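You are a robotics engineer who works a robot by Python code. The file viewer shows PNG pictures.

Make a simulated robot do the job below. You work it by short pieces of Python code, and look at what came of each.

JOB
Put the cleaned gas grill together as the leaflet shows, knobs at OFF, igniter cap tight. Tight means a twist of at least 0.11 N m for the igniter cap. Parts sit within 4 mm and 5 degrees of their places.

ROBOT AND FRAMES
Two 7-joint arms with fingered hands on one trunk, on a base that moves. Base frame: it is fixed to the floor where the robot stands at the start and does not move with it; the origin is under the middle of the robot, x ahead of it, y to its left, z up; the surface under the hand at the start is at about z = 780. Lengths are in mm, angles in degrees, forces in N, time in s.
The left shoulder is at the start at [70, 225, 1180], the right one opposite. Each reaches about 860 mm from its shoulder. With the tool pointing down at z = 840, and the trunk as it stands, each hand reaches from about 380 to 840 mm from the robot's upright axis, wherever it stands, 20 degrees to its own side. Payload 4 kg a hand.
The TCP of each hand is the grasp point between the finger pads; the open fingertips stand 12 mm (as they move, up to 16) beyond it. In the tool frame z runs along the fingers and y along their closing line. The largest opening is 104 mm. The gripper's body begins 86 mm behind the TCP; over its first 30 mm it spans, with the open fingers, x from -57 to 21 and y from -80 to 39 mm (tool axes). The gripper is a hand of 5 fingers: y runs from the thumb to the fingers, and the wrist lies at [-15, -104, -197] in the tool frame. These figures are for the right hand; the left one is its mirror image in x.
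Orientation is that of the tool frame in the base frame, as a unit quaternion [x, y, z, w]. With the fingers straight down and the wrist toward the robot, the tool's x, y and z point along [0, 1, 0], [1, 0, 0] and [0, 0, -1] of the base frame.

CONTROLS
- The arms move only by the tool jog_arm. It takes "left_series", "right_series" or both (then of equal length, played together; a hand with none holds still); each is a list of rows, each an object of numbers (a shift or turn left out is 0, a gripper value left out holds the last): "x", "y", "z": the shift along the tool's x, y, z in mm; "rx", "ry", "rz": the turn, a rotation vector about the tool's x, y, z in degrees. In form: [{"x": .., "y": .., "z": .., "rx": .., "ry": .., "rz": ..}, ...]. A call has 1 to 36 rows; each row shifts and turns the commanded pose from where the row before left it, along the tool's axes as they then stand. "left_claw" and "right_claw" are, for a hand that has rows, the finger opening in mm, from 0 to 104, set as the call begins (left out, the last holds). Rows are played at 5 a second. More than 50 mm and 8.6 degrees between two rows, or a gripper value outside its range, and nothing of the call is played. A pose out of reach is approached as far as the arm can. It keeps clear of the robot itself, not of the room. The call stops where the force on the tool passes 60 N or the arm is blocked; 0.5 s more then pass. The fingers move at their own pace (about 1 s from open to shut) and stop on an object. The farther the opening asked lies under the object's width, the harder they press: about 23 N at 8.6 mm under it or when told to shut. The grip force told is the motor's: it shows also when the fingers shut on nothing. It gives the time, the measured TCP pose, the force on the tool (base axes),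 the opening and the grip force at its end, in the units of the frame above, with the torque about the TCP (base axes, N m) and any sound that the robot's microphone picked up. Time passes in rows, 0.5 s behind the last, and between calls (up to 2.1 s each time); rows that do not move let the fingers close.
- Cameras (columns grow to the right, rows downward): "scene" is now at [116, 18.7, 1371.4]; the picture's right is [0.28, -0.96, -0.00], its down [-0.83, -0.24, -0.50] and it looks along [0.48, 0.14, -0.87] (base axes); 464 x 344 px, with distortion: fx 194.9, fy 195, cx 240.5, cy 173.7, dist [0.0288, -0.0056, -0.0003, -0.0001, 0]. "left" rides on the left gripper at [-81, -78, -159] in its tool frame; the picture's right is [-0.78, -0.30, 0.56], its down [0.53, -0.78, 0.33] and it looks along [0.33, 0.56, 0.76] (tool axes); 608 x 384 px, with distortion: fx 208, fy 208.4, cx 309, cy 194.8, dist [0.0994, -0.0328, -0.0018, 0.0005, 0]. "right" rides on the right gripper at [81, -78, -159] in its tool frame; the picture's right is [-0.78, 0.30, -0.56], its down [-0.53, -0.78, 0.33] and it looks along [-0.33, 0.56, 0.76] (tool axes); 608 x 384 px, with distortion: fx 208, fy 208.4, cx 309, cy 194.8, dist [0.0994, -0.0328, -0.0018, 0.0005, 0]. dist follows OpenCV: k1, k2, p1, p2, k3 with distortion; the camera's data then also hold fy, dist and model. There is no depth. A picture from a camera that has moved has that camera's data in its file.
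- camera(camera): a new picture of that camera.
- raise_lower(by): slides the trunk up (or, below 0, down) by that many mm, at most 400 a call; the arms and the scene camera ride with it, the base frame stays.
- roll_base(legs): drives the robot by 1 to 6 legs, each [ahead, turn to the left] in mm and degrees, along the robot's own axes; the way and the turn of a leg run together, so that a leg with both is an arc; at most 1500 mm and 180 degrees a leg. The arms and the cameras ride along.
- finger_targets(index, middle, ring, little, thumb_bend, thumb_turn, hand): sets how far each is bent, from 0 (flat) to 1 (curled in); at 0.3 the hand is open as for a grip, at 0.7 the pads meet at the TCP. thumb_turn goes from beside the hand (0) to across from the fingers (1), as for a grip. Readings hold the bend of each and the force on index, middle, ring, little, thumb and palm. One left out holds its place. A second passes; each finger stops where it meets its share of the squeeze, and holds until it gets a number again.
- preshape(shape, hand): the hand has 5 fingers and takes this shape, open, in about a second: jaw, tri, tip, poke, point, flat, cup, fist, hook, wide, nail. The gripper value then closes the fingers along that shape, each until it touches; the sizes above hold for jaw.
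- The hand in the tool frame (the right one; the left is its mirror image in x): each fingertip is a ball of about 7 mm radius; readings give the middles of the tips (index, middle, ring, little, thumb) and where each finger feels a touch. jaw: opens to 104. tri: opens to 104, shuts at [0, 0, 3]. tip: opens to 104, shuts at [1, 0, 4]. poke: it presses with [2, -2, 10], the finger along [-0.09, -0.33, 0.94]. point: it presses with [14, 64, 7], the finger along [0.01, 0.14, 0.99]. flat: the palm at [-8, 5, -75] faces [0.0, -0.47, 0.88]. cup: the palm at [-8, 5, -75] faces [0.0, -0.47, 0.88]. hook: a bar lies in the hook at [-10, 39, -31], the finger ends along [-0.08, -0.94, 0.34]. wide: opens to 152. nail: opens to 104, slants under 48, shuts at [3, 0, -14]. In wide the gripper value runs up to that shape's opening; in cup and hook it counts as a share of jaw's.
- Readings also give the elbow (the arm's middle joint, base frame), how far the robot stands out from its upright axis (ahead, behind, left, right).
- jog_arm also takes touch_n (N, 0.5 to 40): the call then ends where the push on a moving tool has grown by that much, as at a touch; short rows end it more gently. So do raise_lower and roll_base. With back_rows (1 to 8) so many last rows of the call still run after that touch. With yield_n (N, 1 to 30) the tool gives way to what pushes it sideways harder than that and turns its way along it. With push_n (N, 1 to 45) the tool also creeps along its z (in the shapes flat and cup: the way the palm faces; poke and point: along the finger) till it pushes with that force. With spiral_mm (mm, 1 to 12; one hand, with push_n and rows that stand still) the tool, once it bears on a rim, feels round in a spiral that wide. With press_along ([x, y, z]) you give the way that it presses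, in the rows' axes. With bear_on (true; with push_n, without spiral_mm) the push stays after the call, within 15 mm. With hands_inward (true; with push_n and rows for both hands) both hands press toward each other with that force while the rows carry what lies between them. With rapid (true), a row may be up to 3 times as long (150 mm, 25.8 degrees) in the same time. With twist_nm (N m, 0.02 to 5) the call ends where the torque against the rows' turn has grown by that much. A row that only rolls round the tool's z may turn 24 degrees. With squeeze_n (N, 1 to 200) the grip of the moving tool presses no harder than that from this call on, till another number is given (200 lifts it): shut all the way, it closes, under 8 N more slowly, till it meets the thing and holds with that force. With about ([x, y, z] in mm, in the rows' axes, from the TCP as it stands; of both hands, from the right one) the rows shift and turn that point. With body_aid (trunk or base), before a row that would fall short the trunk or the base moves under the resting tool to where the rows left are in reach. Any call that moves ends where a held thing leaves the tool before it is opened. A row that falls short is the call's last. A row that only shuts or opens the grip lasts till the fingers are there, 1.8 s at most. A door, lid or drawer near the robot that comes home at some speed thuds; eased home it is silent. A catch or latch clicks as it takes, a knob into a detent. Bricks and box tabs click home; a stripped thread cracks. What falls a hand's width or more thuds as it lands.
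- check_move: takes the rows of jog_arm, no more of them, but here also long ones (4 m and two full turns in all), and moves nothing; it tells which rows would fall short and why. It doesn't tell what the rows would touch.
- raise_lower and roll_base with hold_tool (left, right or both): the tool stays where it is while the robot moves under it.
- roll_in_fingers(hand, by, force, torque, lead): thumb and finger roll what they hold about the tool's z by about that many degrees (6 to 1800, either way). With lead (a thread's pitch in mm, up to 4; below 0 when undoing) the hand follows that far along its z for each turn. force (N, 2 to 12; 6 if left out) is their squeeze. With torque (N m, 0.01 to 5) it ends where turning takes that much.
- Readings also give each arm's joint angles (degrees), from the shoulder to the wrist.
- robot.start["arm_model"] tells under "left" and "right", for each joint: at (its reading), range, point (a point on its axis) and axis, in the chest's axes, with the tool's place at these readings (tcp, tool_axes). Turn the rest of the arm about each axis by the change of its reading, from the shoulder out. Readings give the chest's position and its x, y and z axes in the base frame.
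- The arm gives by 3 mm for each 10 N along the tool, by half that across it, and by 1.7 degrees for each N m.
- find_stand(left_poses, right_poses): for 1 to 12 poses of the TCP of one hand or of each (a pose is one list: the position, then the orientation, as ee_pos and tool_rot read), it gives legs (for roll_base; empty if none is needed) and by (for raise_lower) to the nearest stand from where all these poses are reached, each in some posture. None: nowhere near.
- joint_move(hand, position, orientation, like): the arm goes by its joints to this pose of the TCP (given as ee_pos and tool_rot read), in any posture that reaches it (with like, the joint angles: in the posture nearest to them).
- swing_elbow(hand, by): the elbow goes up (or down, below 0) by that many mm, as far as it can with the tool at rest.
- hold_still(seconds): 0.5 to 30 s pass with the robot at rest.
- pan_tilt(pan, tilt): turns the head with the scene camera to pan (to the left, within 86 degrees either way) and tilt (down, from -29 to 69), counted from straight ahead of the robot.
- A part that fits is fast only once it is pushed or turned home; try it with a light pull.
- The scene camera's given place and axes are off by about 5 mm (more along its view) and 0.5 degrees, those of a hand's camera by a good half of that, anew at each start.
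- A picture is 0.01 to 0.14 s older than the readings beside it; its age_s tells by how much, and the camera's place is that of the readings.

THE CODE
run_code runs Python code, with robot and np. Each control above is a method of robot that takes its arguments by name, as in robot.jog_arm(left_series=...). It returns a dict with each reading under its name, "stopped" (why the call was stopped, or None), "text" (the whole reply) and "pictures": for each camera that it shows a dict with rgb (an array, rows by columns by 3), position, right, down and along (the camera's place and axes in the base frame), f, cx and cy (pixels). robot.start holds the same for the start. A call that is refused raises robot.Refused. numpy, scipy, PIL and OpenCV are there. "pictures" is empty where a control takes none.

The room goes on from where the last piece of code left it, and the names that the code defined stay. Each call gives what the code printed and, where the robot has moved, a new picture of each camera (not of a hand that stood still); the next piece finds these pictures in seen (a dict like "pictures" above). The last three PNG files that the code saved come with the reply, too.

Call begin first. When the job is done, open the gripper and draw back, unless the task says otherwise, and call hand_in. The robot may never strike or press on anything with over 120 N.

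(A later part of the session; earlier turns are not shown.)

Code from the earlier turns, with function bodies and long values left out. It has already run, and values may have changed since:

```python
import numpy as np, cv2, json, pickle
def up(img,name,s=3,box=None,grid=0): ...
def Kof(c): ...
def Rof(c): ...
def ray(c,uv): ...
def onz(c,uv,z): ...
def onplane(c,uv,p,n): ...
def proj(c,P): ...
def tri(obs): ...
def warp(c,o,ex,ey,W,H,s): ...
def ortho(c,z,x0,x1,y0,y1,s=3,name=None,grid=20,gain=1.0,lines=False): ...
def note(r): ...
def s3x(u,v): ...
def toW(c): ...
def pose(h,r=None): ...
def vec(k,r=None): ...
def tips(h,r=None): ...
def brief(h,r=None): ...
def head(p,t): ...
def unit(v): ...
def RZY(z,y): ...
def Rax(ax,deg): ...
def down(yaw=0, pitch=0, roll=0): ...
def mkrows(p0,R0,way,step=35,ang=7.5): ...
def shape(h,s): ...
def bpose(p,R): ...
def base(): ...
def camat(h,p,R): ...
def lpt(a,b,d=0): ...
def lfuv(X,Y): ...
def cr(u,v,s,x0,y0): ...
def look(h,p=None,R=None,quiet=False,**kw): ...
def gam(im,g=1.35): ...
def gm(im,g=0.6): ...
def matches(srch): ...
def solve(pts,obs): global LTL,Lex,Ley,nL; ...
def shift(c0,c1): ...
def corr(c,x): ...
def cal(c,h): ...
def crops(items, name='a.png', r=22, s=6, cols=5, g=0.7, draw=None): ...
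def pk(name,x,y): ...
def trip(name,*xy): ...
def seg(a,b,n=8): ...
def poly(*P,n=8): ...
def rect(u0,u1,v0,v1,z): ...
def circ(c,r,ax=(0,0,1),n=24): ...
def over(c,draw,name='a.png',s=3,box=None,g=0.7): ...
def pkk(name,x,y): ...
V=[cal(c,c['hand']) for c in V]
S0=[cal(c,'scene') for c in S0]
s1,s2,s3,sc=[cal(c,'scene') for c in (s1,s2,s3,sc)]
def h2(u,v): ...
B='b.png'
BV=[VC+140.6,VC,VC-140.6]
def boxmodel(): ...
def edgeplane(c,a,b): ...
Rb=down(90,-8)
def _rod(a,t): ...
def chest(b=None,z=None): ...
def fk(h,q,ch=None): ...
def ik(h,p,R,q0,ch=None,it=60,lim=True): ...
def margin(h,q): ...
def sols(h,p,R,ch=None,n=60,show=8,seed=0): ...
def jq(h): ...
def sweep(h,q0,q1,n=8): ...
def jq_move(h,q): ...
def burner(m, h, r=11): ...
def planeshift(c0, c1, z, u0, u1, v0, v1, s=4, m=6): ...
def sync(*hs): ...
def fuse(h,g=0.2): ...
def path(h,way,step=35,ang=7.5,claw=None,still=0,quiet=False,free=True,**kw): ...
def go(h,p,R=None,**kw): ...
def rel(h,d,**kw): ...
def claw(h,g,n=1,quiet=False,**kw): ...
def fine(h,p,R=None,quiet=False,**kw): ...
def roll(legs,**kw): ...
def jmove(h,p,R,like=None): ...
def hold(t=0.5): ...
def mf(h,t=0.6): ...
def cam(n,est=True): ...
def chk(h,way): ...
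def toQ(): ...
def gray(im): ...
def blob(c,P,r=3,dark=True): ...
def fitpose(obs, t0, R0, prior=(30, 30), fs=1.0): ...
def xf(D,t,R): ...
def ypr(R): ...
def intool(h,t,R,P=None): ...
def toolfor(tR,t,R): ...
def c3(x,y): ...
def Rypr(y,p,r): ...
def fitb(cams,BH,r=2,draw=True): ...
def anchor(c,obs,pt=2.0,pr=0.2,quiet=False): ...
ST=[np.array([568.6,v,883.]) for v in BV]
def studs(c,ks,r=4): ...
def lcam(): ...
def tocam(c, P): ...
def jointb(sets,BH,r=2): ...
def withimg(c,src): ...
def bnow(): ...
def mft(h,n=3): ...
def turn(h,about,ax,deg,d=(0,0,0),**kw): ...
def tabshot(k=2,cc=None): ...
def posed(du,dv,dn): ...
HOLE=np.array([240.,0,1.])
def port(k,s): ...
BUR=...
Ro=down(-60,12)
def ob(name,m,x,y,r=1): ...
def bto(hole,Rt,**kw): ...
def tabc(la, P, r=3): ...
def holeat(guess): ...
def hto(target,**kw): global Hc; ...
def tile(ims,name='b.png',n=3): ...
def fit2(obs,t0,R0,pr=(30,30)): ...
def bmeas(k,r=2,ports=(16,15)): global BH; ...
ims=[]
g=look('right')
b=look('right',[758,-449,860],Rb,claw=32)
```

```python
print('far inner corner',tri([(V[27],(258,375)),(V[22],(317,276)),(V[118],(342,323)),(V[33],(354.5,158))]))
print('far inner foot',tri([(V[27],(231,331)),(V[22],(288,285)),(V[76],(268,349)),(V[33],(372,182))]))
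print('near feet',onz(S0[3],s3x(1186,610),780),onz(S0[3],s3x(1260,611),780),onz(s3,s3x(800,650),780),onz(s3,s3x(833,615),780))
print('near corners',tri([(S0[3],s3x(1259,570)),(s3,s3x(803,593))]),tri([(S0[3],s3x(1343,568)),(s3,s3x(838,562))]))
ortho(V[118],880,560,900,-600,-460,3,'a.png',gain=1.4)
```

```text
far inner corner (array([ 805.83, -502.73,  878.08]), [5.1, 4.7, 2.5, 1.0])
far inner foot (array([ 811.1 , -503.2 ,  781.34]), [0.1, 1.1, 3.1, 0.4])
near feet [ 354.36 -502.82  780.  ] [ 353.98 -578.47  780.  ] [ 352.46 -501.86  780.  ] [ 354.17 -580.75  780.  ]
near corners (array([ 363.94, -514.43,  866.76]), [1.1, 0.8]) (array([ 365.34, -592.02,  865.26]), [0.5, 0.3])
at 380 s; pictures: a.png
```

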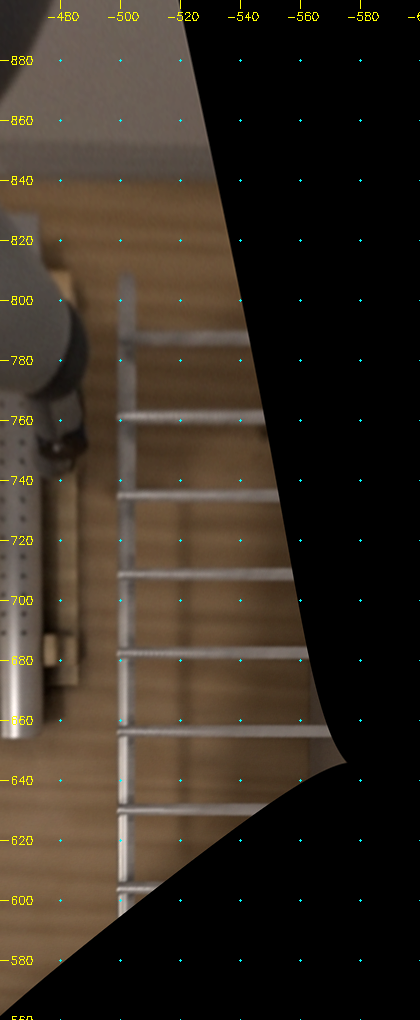

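```python
Rb3=down(90,-12)
go('right',[760,-448.2,845],Rb3,claw=29,still=1,quiet=True,touch_n=2.5)
r=go('right',[760,-448.2,806.5],Rb3,step=6,touch_n=2.5)
if not r['stopped']:
    r=claw('right',0,7,squeeze_n=11); print(r['right_fingertips'])
    rel('right',[0,4,30],step=8,touch_n=4); hold(1); brief('right')
```

```text
R t 383.0 stop: None | p [ 760.  -448.1  806.3] z [-0.   -0.21 -0.98] y [ 0.01  0.98 -0.21] F [-0.  -0.1  0.1] T [-0.01  0.01 -0.01] gap 29.8 grip 0.0 ff [0.0, 0.0, 0.0, 0.0, 0.0, 0.0] elb [ 490. -437. 1123.]
   >> right joints allow a turn about the tool's z of: [60.0, -20.0]
R t 385.3 stop: None | p [ 759.9 -448.4  806.2] z [-0.   -0.21 -0.98] y [ 0.01  0.98 -0.21] F [ 0.6 -0.2 -0.4] T [-0.03  0.02  0.03] gap 17.5 grip 11.1 ff [5.2, 4.7, 0.0, 0.0, 9.7, 0.1] elb [ 490. -437. 1123.]
   >> left_mean force: [0.14, -0.06, 0.1] | right_mean force: [0.03, 0.01, -0.05] | right_touch: [[9.2, 10.1, 3.4], [-8.2, 11.2, 1.7], -, -, [-0.2, -11.5, 2.7]] | right joints allow a turn about the tool's z of: [60.0, -20.0]
[[9.1, 14.9, 4.2], [-9.0, 16.6, 4.1], [-25.0, -5.2, -65.3], [-36.5, -5.7, -69.7], [-0.5, -16.1, 2.6]]
R t 386.9 stop: None | p [ 759.5 -445.4  836.5] z [-0.   -0.21 -0.98] y [ 0.01  0.98 -0.21] F [ 0.3  0.1 -1.4] T [0.03 0.01 0.04] gap 17.6 grip 10.8 ff [5.3, 4.8, 0.1, 0.0, 9.8, 0.0] elb [ 481. -446. 1138.]
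   >> right_touch: [[9.2, 10.6, 3.8], [-8.4, 11.3, 2.2], -, -, [0.1, -11.9, 2.7]] | right joints allow a turn about the tool's z of: [60.0, -30.0]
R t 387.9 stop: None | p [ 759.5 -445.5  836.2] z [-0.   -0.21 -0.98] y [ 0.01  0.98 -0.21] F [-0.4 -0.7 -1.9] T [ 0.01  0.01 -0.01] gap 17.9 grip 11.6 ff [5.7, 4.5, 0.1, 0.1, 9.7, 0.0] elb [ 481. -446. 1138.]
   >> left_mean force: [0.1, -0.02, -0.18] | right_mean force: [0.03, 0.21, -1.25] | right_touch: [[8.1, 10.9, 3.4], [-8.6, 10.8, 1.0], -, -, [0.1, -12.3, 2.1]]
at 388 s; pictures: scene, right
```

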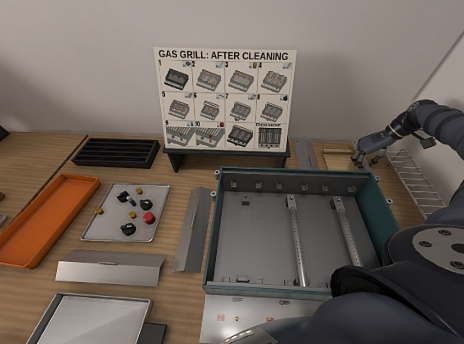

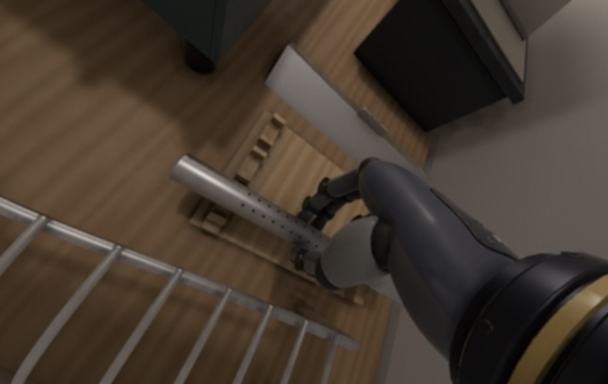

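```python
BH=intool('right',np.array([647.5,-449,806]),Rypr(0.3,0,0),(np.array([760,-448.2,806.4]),Rb3))
path('right',[([758,-420,1030],Rb3),([620,-200,1040],Rb3)],step=30,quiet=True)
roll([[0,-12-base()[2]]],hold_tool='right')
go('right',[445,-20,1000],Rb3,step=25)
path('left',[([600,200,1060],Ro),([650,85,990],Ro)],quiet=True)
l=look('left'); LA=anchor(l,studs(l,(0,1)))
bto([571,BV[0]-2,935],np.eye(3),step=15,touch_n=3)
la=lcam(); g=look('right'); t,R=bnow()
over(g,xf(BUR,t,R),'a.png',4,(110,110,420,310)); over(la,xf(BUR,t,R)+[[s] for s in ST],'b.png',5,(390,80,608,260))
```

```text
base [106.62 -24.52 -12.7 ] None chest z 1173.4 ['right_touch: [[8.2, 10.8, 2.5], [-9.4, 10.1, 2.7], -, -, [-0.6, -10.5, 2.0]]'] elbows [ 100.  476. 1247.] [ 404. -437. 1136.]
R t 401.1 stop: None | p [445.9 -19.  998. ] z [ 0.   -0.21 -0.98] y [-0.    0.98 -0.21] F [ 0.2  0.3 -0.5] T [-0.02  0.   -0.01] gap 17.9 grip 10.7 ff [4.4, 4.9, 0.0, 0.0, 9.3, 0.0] elb [ 428. -372. 1100.]
   >> right_touch: [[8.1, 11.2, 3.6], [-9.6, 11.2, 1.7], -, -, [0.1, -10.6, 1.8]] | right joints allow a turn about the tool's z of: [140.0, -130.0]
view 119 left [649.4  84.2 988. ] elbow [ 394.  454. 1119.]
anchor [ 5.8  -1.05  5.54 -0.59 -0.2  -0.26] [ 0.5 -0.5 -0.5  0.6]
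R t 407.6 stop: None | p [442.5  -0.3 933.3] z [ 0.   -0.21 -0.98] y [ 0.    0.98 -0.21] F [-0.8 -0.1 -1.6] T [-0.02  0.05  0.  ] gap 17.9 grip 10.4 ff [4.3, 5.1, 0.0, 0.1, 9.1, 0.0] elb [ 423. -361. 1067.]
   >> right_touch: [[8.0, 11.3, 3.1], [-9.2, 11.6, 1.4], -, -, [-0.1, -11.0, 1.5]] | right joints allow a turn about the tool's z of: [120.0, -120.0]
view 121 right [442.6  -0.4 933.3] elbow [ 423. -361. 1067.]
model mouth [330.8  -1.1 933.8] [ 0. -0.  0.] hole [570.8  -1.  934.8]
at 409 s; pictures: scene, right, left, a.png, b.png
```

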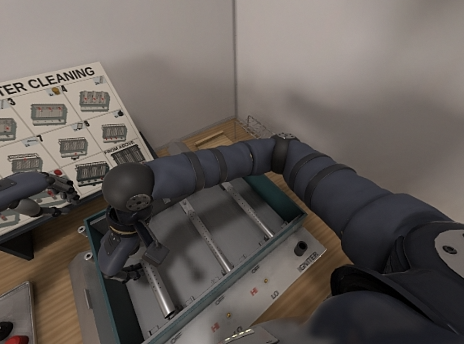

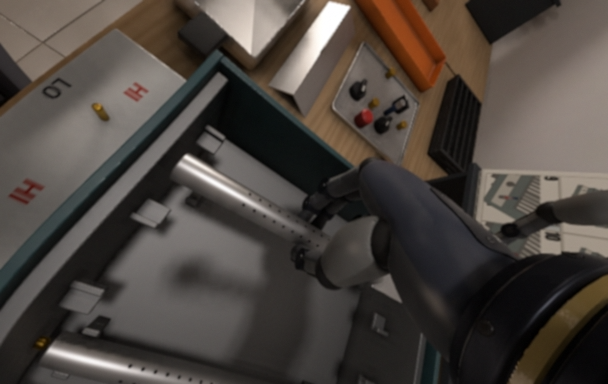

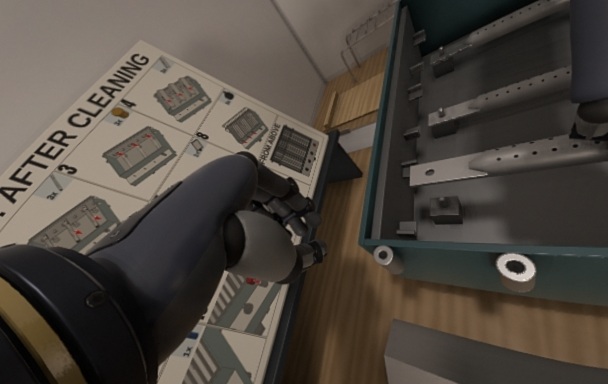

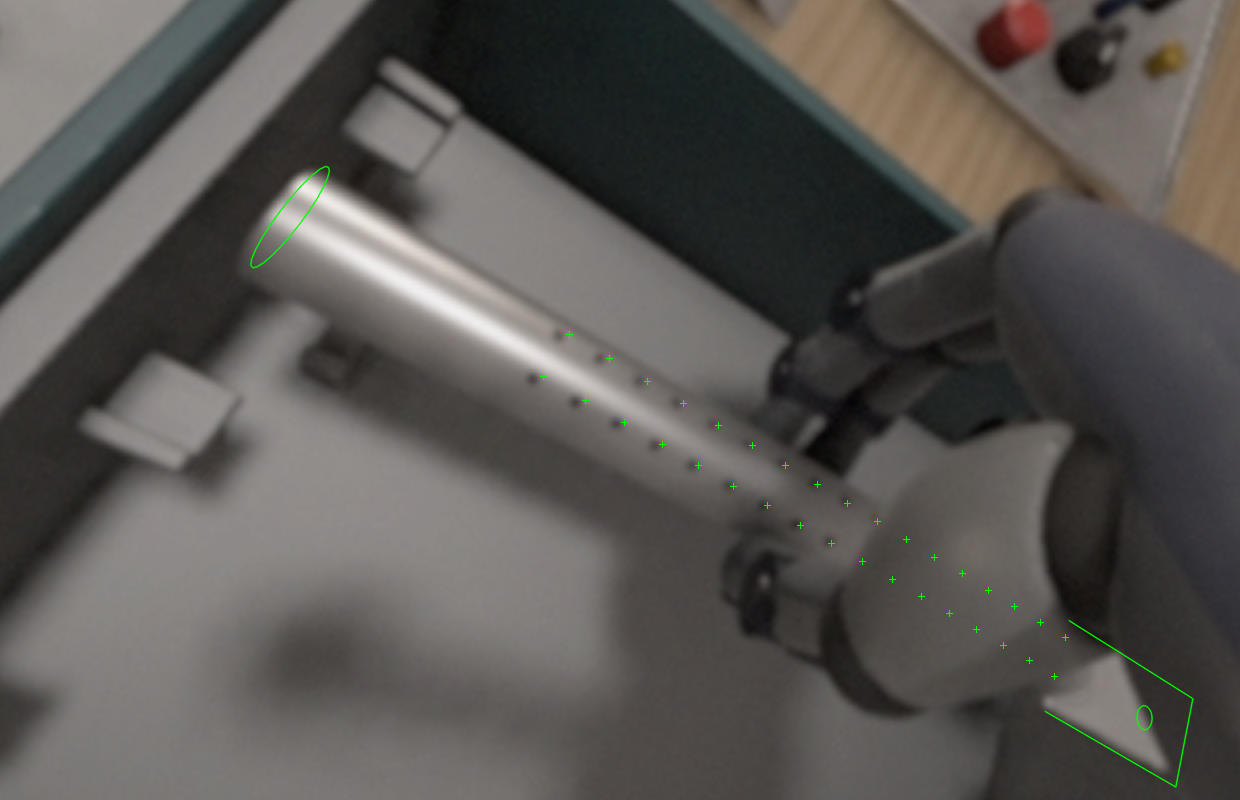

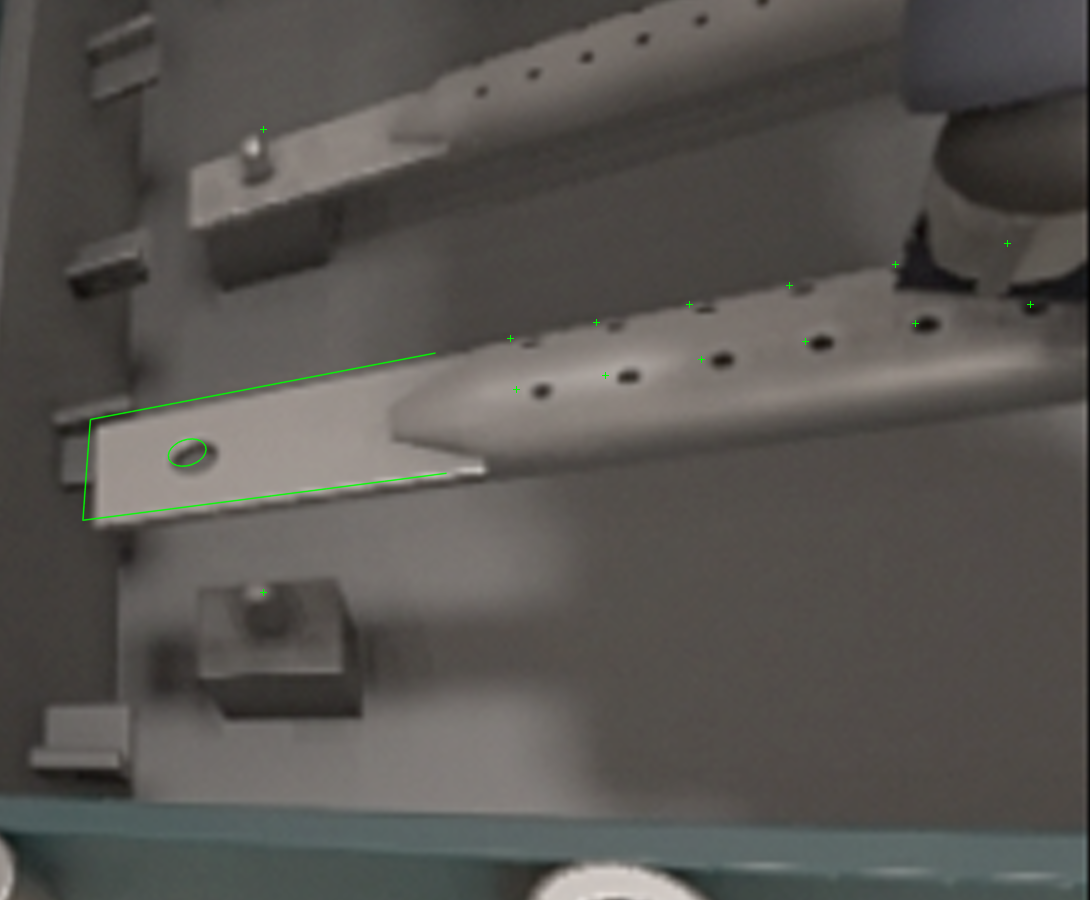

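```python
l=look('left'); LA=anchor(l,[(ST[0],blob(l,pk(B,260,593)[1],2,False)),(ST[1],blob(l,pk(B,253,148)[1],2,False))])
t,R=bmeas(0,3)
bto([568.8,BV[0],897],np.eye(3),step=8,ang=3,touch_n=3)
t,R=bmeas(0,3)
```

```text
view 122 left [649.2  84.4 988. ] elbow [ 394.  454. 1119.]
anchor [ 1.    0.7  -2.07 -0.01  0.05 -0.08] [ 0.1  0.1 -0.1 -0.1]
<string>:9: RuntimeWarning: invalid value encountered in scalar divide
Traceback (most recent call last):
  File "code70", line 3, in <module>
    t,R=bmeas(0,3)
        ~~~~~^^^^^
  File "code62", line 10, in bmeas
    t,R=fit2(obs,t,R,(3,2)); BH=intool('right',t,R)
        ~~~~^^^^^^^^^^^^^^^
  File "code61", line 9, in fit2
    x=least_squares(f,np.zeros(9),loss='soft_l1',f_scale=2).x
      ~~~~~~~~~~~~~^^^^^^^^^^^^^^^^^^^^^^^^^^^^^^^^^^^^^^^^
ValueError: Residuals are not finite in the initial point.
at 410 s; pictures: scene
```

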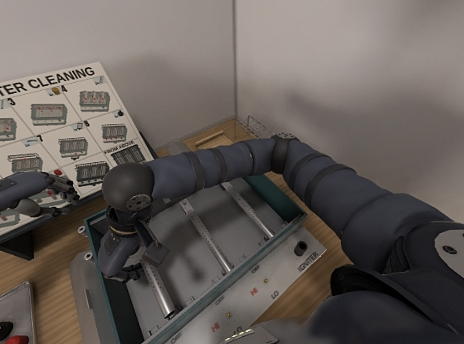

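```python
la=withimg(LA,l); g=look('right')
def pb(x,y): return (390+x/5,80+y/5)
def pa(x,y): return (110+x/4,110+y/4)
obs=[(g,port(k,-1),blob(g,pa(*xy),1)) for k,xy in enumerate([(533,378),(577,402),(618,423),(657,445),(694,465),(731,486),(765,505),(798,525)])]+[(g,port(k,1),blob(g,pa(*xy),1)) for k,xy in enumerate([(560,335),(603,358),(643,381)])]
obs+=[(la,HOLE,np.array(pb(193,456)))]+[(la,port(16-k,1),blob(la,pb(*xy),1)) for k,xy in enumerate([(541,391),(628,376),(721,360),(821,342),(927,324)])]+[(la,port(15,-1),blob(la,pb(615,326),1))]
t,R=fit2(obs,*bnow()); BH=intool('right',t,R)
bto([568.8,BV[0],897],np.eye(3),step=8,ang=3,touch_n=3)
t,R=bmeas(0,3)
```

```text
view 125 right [442.5  -0.4 933.3] elbow [ 423. -361. 1067.]
model mouth [330.8  -1.1 933.8] [ 0. -0.  0.] hole [570.8  -1.  934.8]
mouth [326.6  -2.  930.8] ypr [ 1.  -1.7 -2.1] hole [566.4   2.2 938.8] off [ 3.3 -1.4  0.1] [0.2 0.1 0.1 0.1 0.  0.1 0.3 0.5 0.2 0.2 0.4 2.1 0.8 0.5 0.3 0.2 0.7 0.6]
R t 412.7 stop: None | p [446.7  -1.5 896.5] z [-0.03 -0.17 -0.99] y [ 0.02  0.99 -0.17] F [ 0.6  0.6 -1.9] T [ 0.03  0.   -0.03] gap 17.2 grip 10.6 ff [5.2, 4.5, 0.1, 0.1, 9.4, 0.1] elb [ 406. -371. 1045.]
   >> right_touch: [[7.7, 10.7, 3.1], [-8.9, 11.6, 1.5], -, -, [0.2, -10.6, 1.8]] | right joints allow a turn about the tool's z of: [130.0, -120.0]
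mouth [329.    0.9 896.4] ypr [-0.4  0.3  3.3] hole [569.   -0.9 895.9] off [ 2.  -1.9 -0.6] [0.6 0.6 0.6 0.4 0.3 0.3 0.2 0.1 0.2 0.3 0.5 0.2 2.  0.5 0.2]
at 414 s; pictures: scene, right, b.png
```

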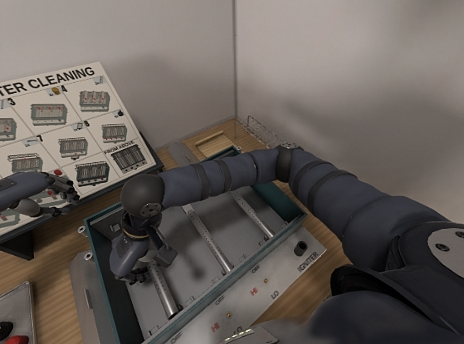

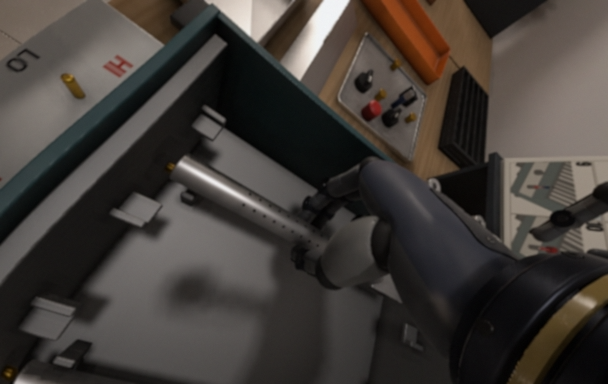

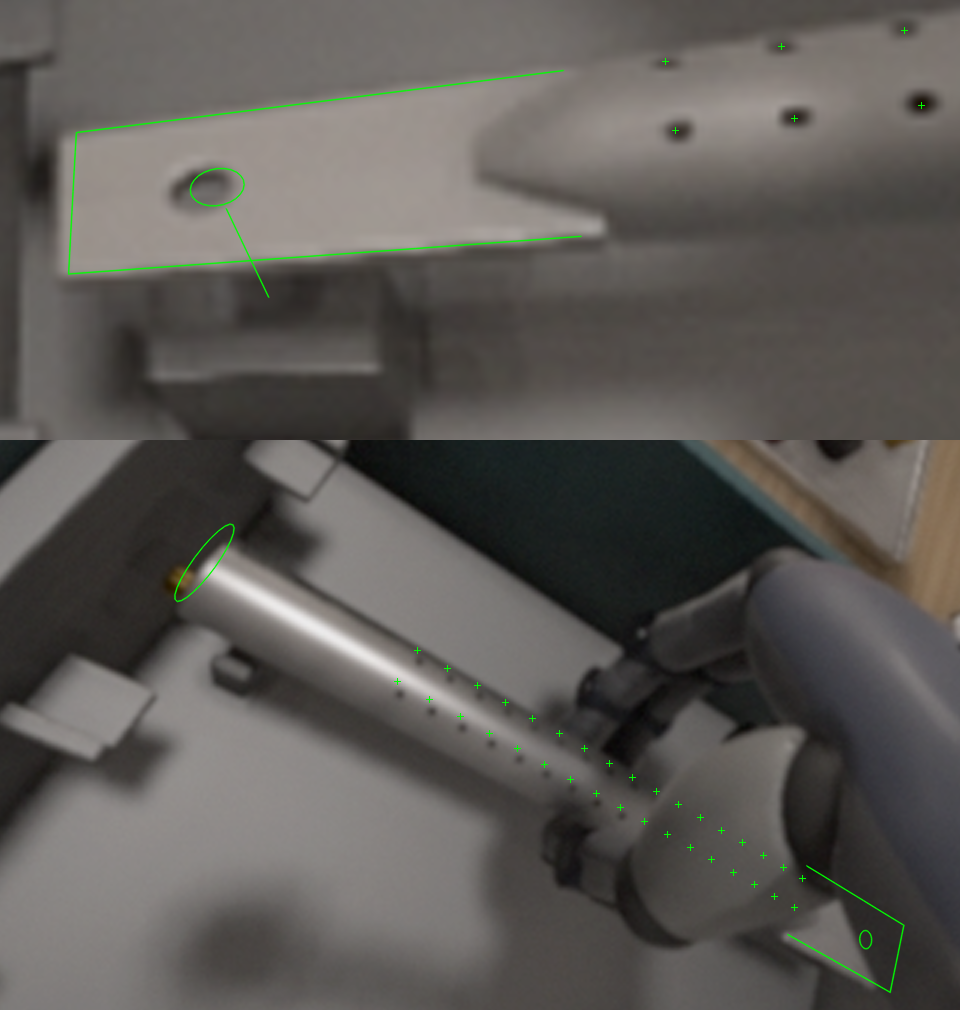

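```python
turn('right',[447,0,896],[1,0,0],-1.5,quiet=True,free=False)
Hc=holeat(np.array([570.3,-0.5,896.])); ims=[]
for z in (892,889.5,887.5,886,884.5,883):
    hto([568.6,BV[0]+0.3,z]); F,T=mft('right',1); H=holeat(Hc); ims.append(tabshot(0))
    if z>887: Hc=Hc+0.7*(H-Hc)
    if F[2]>0: break
tile(ims)
```

```text
hole at [571.1  -1.8 896. ]
  F [ 0.01 -0.34 -1.33] T [-0.01  0.02 -0.02] p [443.1   2.5 892.9] cmd [443.3   2.5 892.1]
  hole at [568.7  -0.7 892. ]
  F [-0.48  0.2  -1.5 ] T [0.01 0.01 0.02] p [443.    4.1 891.6] cmd [443.2   3.8 889.6]
  hole at [568.1   2.4 889.5]
  F [-0.11 -0.08 -1.39] T [ 0.01 -0.    0.03] p [440.8   3.2 888.5] cmd [443.6   2.9 887.6]
  hole at [567.9   1.4 887.5]
  F [ 0.17  0.13 -1.26] T [-0.04 -0.02 -0.03] p [443.8   1.5 887.5] cmd [444.1   2.7 886.1]
  hole at [569.2   2.9 886. ]
  F [ 0.35 -0.06 -1.31] T [0. 0. 0.] p [443.1   2.6 884.7] cmd [444.1   2.7 884.6]
  hole at [568.    3.4 884.5]
  F [-0.58  0.05 -1.34] T [ 0.01 -0.01  0.02] p [442.5   2.3 884.3] cmd [444.1   2.7 883.1]
  hole at [568.8   4.  883. ]
at 427 s; pictures: scene, right, b.png
```

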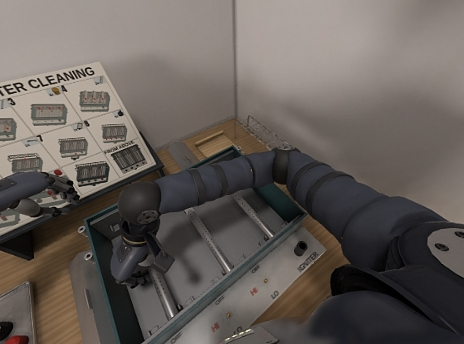

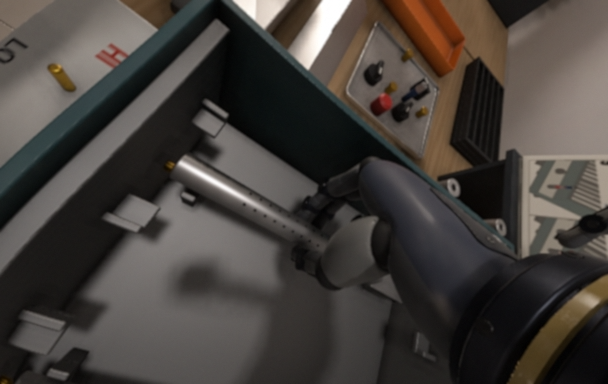

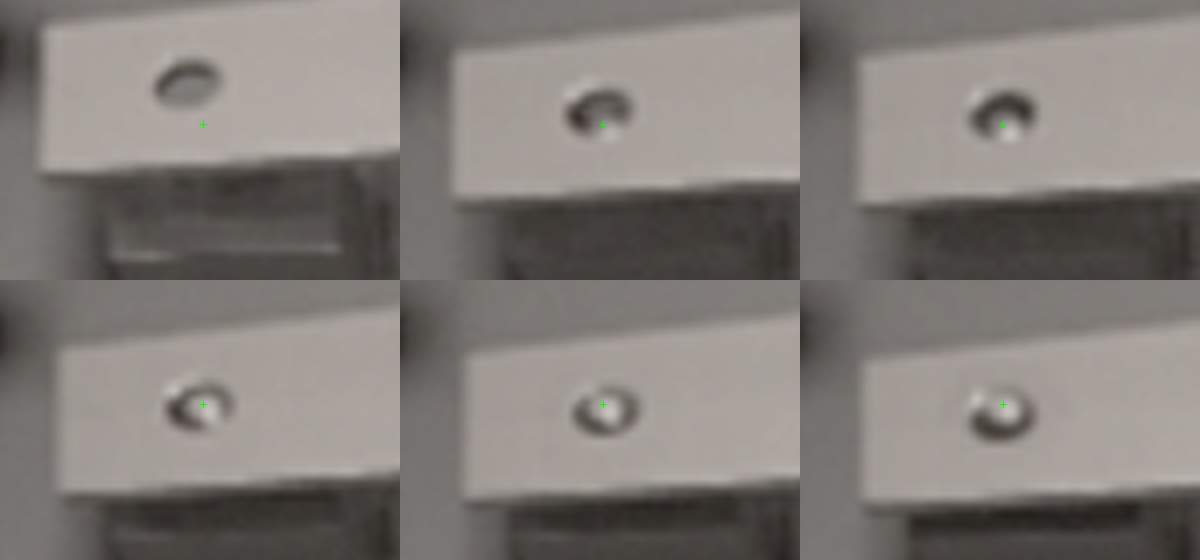

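```python
ims=[]
for d in ([-0.3,0,-3],[0,0,-3],[0,0,-2.5],[0,0,-1.5],[0,0,-1.5]):
    rel('right',d,quiet=True,free=False); F,T=mft('right',1); ims.append(tabshot(0))
    if F[2]>-0.4: break
    if abs(F[0])>1.5: rel('right',[0.25*F[0],0,0],quiet=True,free=False)
for gp in (24,34):
    claw('right',gp,3,quiet=True)
mft('right',1); ims.append(tabshot(0)); tile(ims)
g=look('right'); over(g,xf(BUR,np.array([328.6,BV[0],871]),np.eye(3)),'a.png',4,(110,110,420,310))
```

```text
F [-0.15 -0.28 -1.22] T [-0.01 -0.02 -0.01] p [444.1   2.2 879.6] cmd [443.8   2.7 880.1]
  F [ 1.12 -0.13 -1.31] T [-0.02 -0.05  0.03] p [442.4   1.2 878.4] cmd [443.8   2.7 877.1]
  F [ 0.08 -0.18 -1.34] T [-0.01 -0.02  0.  ] p [441.7   2.4 875.9] cmd [443.8   2.7 874.6]
  F [ 0.36 -0.48 -1.32] T [ 0.   -0.03  0.02] p [442.5   1.1 874. ] cmd [443.8   2.7 873.1]
  F [-0.4  -1.71 -0.9 ] T [0.   0.   0.02] p [443.4   3.3 872.3] cmd [443.8   2.7 871.6]
  F [ 0.14  0.11 -0.35] T [0.01 0.03 0.01] p [443.6   3.3 872.2] cmd [443.8   2.7 871.6]
view 147 right [443.5   3.4 872.2] elbow [ 408. -359. 1033.]
at 439 s; pictures: scene, right, b.png, a.png
```

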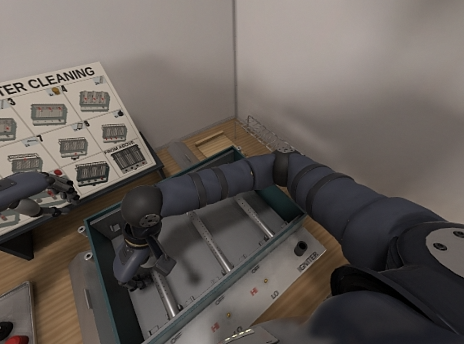

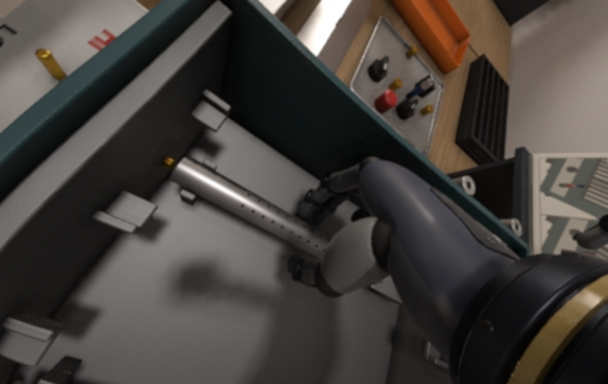

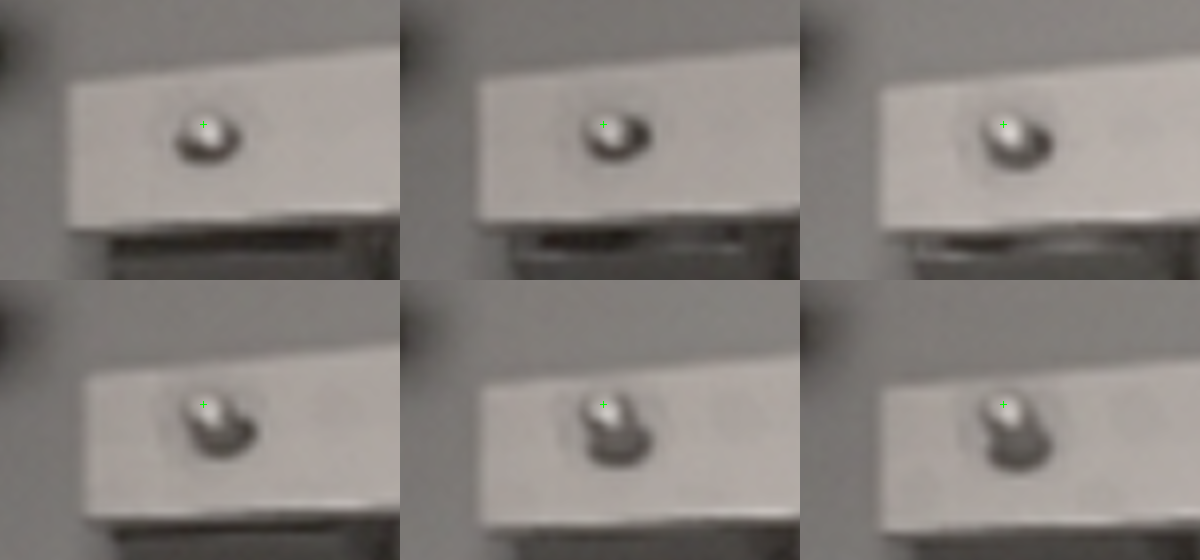

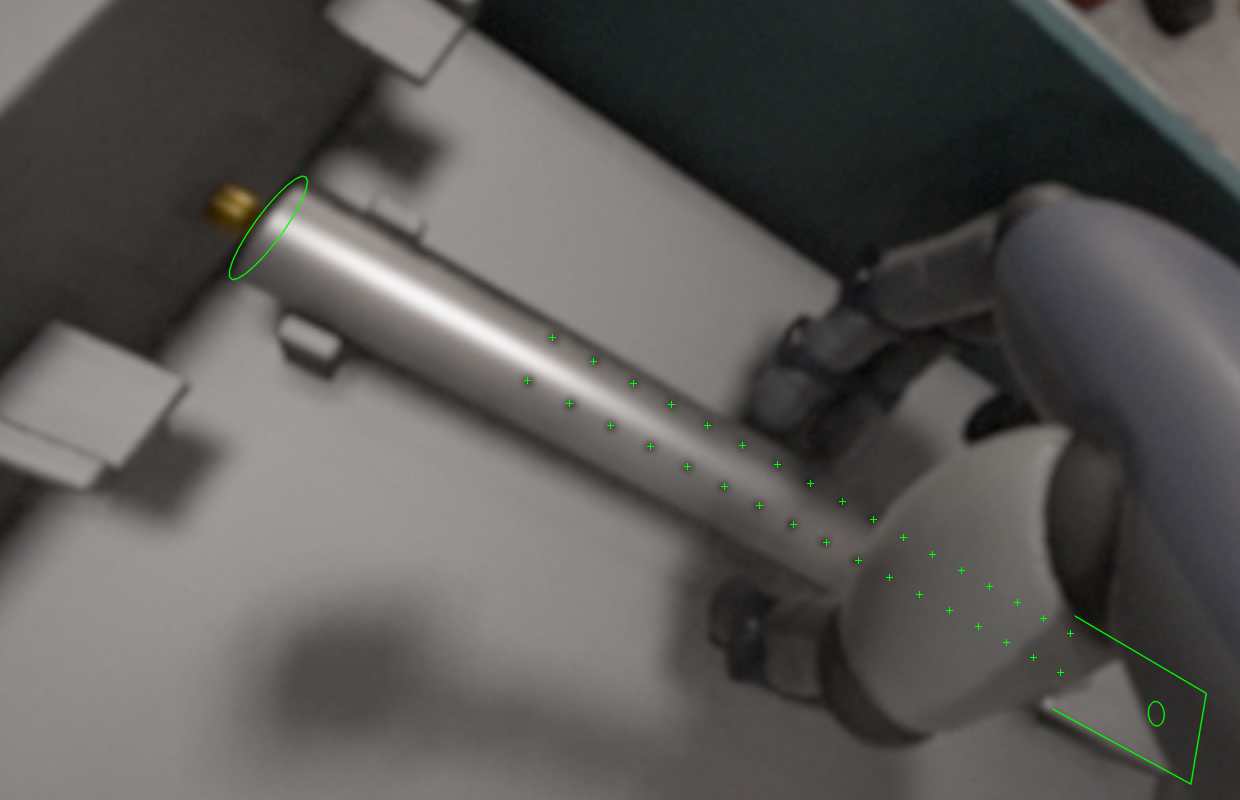

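```python
rel('right',[0,-3,100],step=12,quiet=True); go('right',[500,-120,1040],Rb,quiet=True); brief('right')
T1=[look('left',[620,250,1000],down(-50,5)),look('left',[560,430,920],down(-30,0)),look('left',[600,480,880],down(-20,0))]
print(jq('left'))
ortho(T1[1],795,400,660,280,540,5,'a.png',gain=1.3); up(gm(T1[2],.8),'b.png',4,(300,120,608,384),20)
```

```text
R t 442.8 stop: None | p [ 497.  -120.2 1041.4] z [-0.   -0.14 -0.99] y [-0.    0.99 -0.14] F [ 0.4 -0.7  0. ] T [-0.03 -0.01  0.01] gap 33.0 grip 0.2 ff [0.0, 0.0, 0.1, 0.0, 0.0, 0.0] elb [ 392. -446. 1117.]
   >> right joints allow a turn about the tool's z of: [190.0, -150.0]
view 148 left [ 620.1  251.2 1001.4] elbow [ 283.  503. 1206.]
view 149 left [558.3 427.7 921.3] elbow [ 196.  504. 1250.]
view 150 left [595.7 478.5 878.2] elbow [ 232.  510. 1230.]
[ 53.5 106.7 -84.1  95.4 125.6 -27.8 -41.4]
at 449 s; pictures: scene, right, left, a.png, b.png
```

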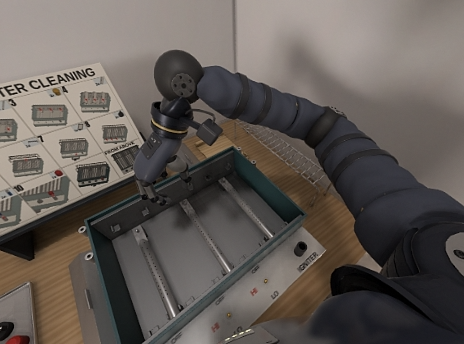

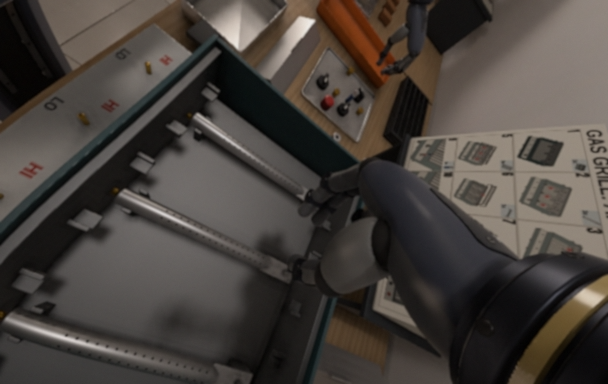

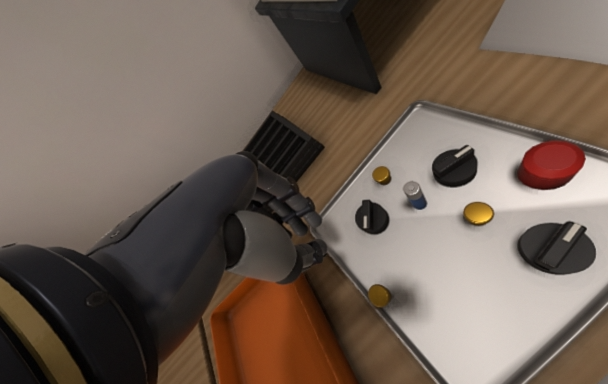

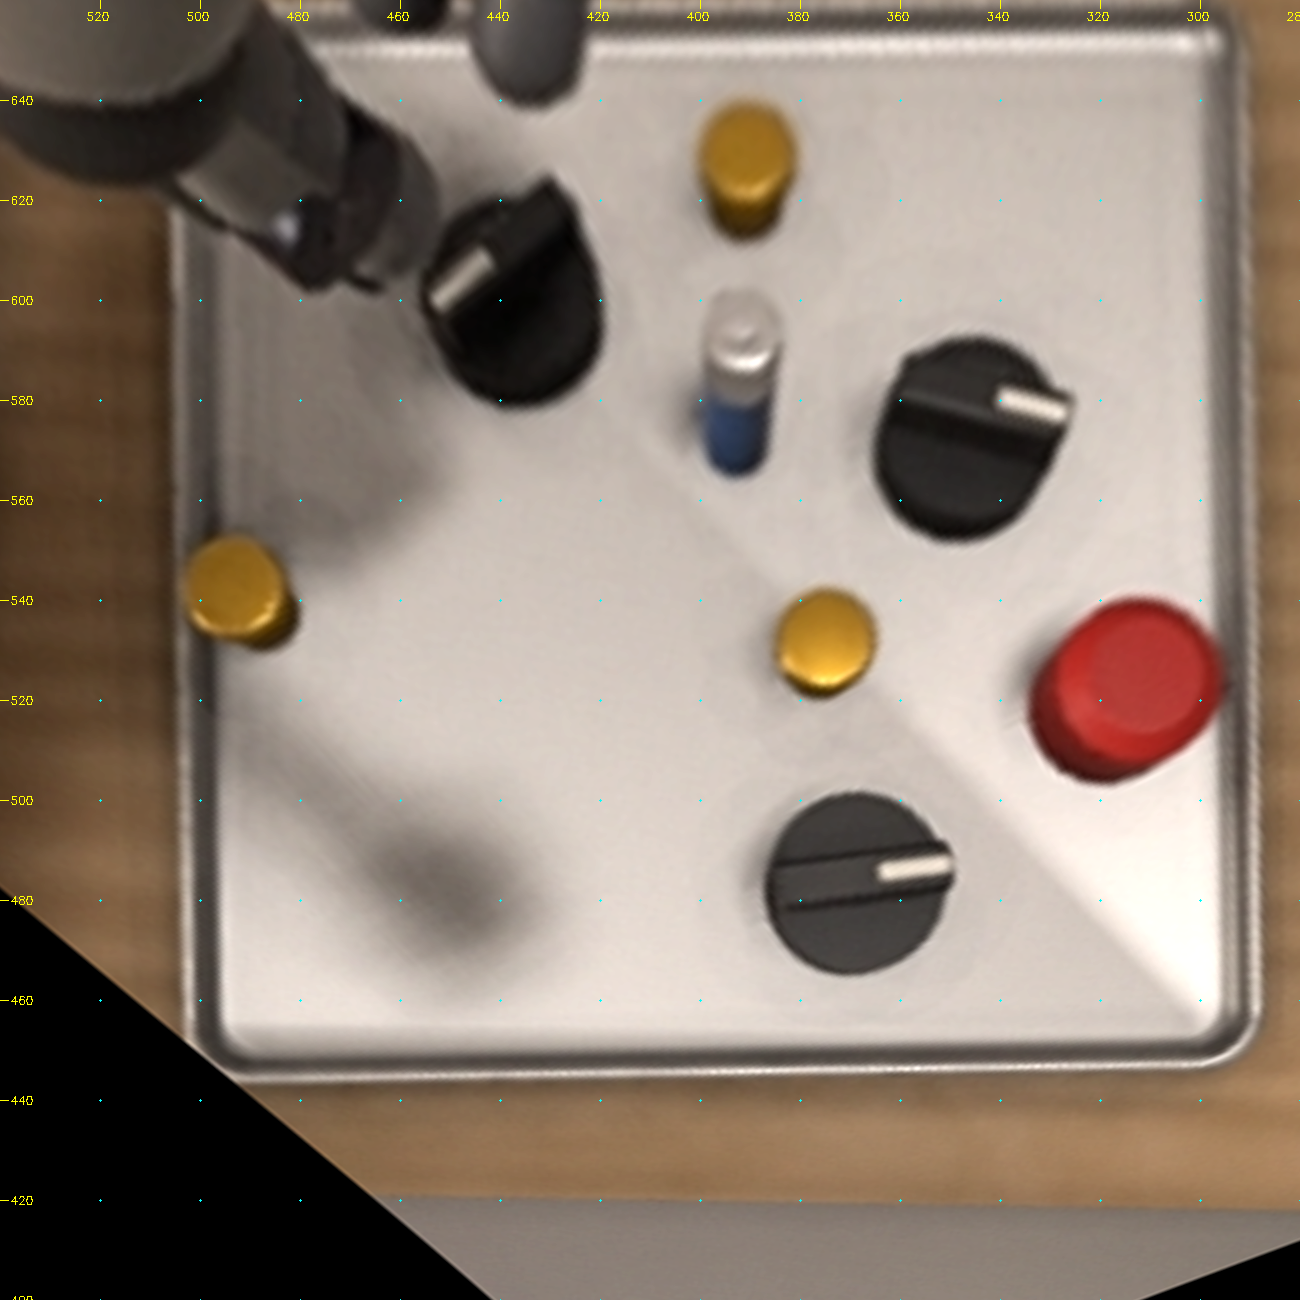

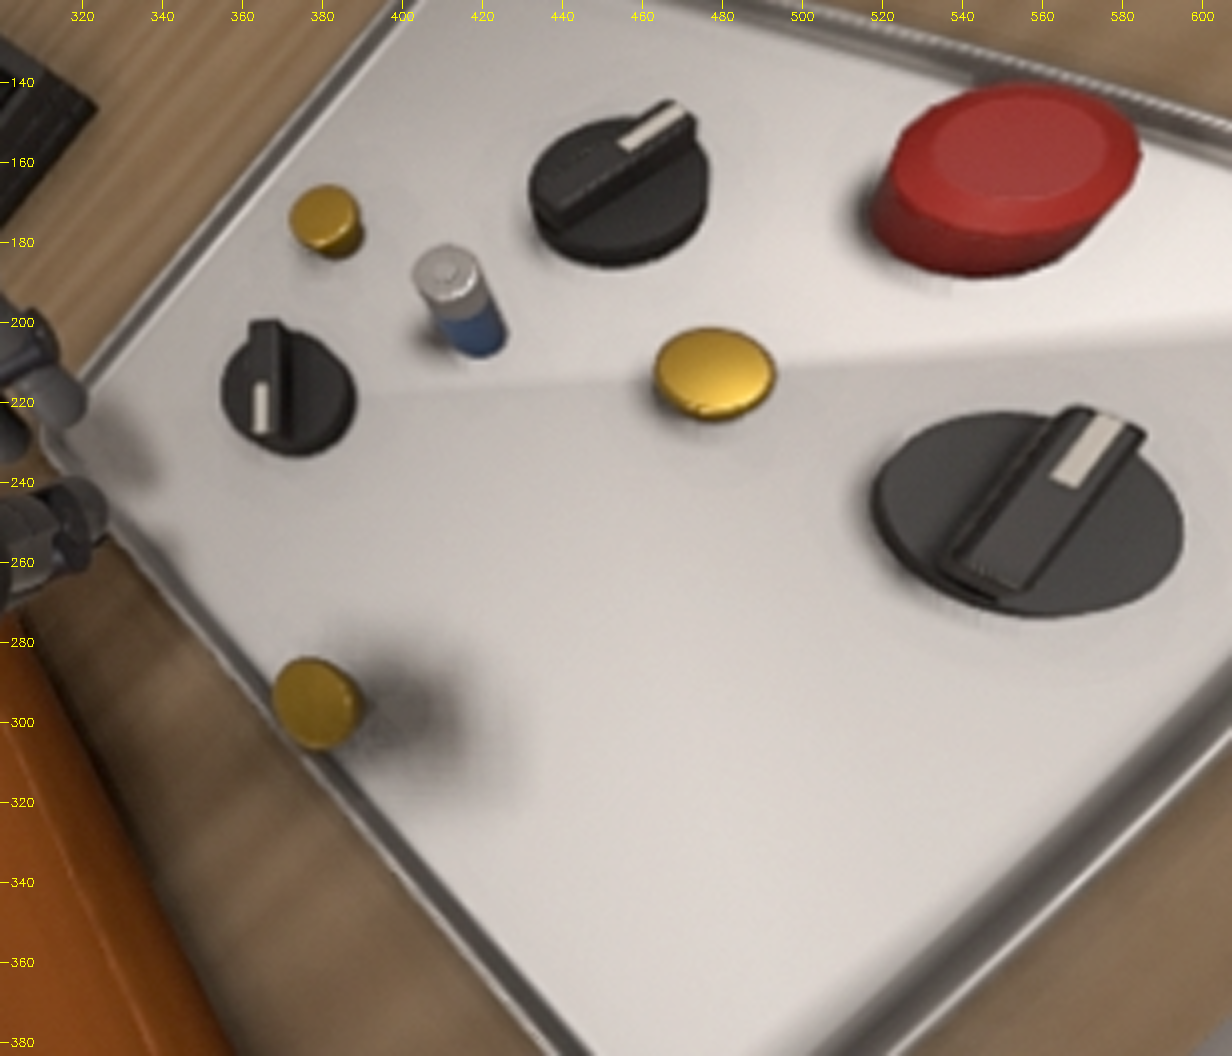

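```python
T1.append(look('left',[520,330,900],down(20,25)))
def o1(X,Y): return proj(T1[1],[660-Y/5,540-X/5,795])
def o2(X,Y): return cr(X,Y,4,300,120)
it={'capA':((747,150),(325,217)),'capB':((826,639),(714,372)),'capC':((235,588),(315,703)),'bat':((742,335),(447,272)),'red':((1150,672),(1020,155)),'k1':((915,868),(1092,450)),'k2':((1033,404),(653,127)),'k3':((462,281),(261,408))}
IT={}
for k,(a,b) in it.items():
    IT[k],e=tri([(T1[1],o1(*a)),(T1[2],o2(*b))]); print(k,IT[k].round(1),e)
crops([(c,IT[k]-[0,0,8]) for k in ('capA','capB','capC','bat','red') for c in (T1[0],T1[1],T1[2],T1[3])],'a.png',r=26,s=5,cols=4,draw=[[p] for p in IT.values()])
```

```text
(resync left [ 9.3 17.2 -2.5] [ 3.  -0.9  4.8] )
view 151 left [529.4 347.4 897.6] elbow [ 315.  468. 1308.]
capA [630.4 390.3 795.6] [0.5, 0.6]
capB [533.8 374.  791.9] [0.7, 1.0]
capC [545.8 496.1 785.1] [0.3, 0.4]
bat [580.3 391.5 822.9] [1.1, 1.5]
red [523.3 312.7 803.6] [0.0, 0.1]
k1 [485.7 358.  805.7] [0.8, 1.2]
k2 [574.5 335.7 807.6] [0.8, 1.1]
k3 [604.8 447.  795. ] [0.8, 0.9]
at 451 s; pictures: scene, left, a.png
```

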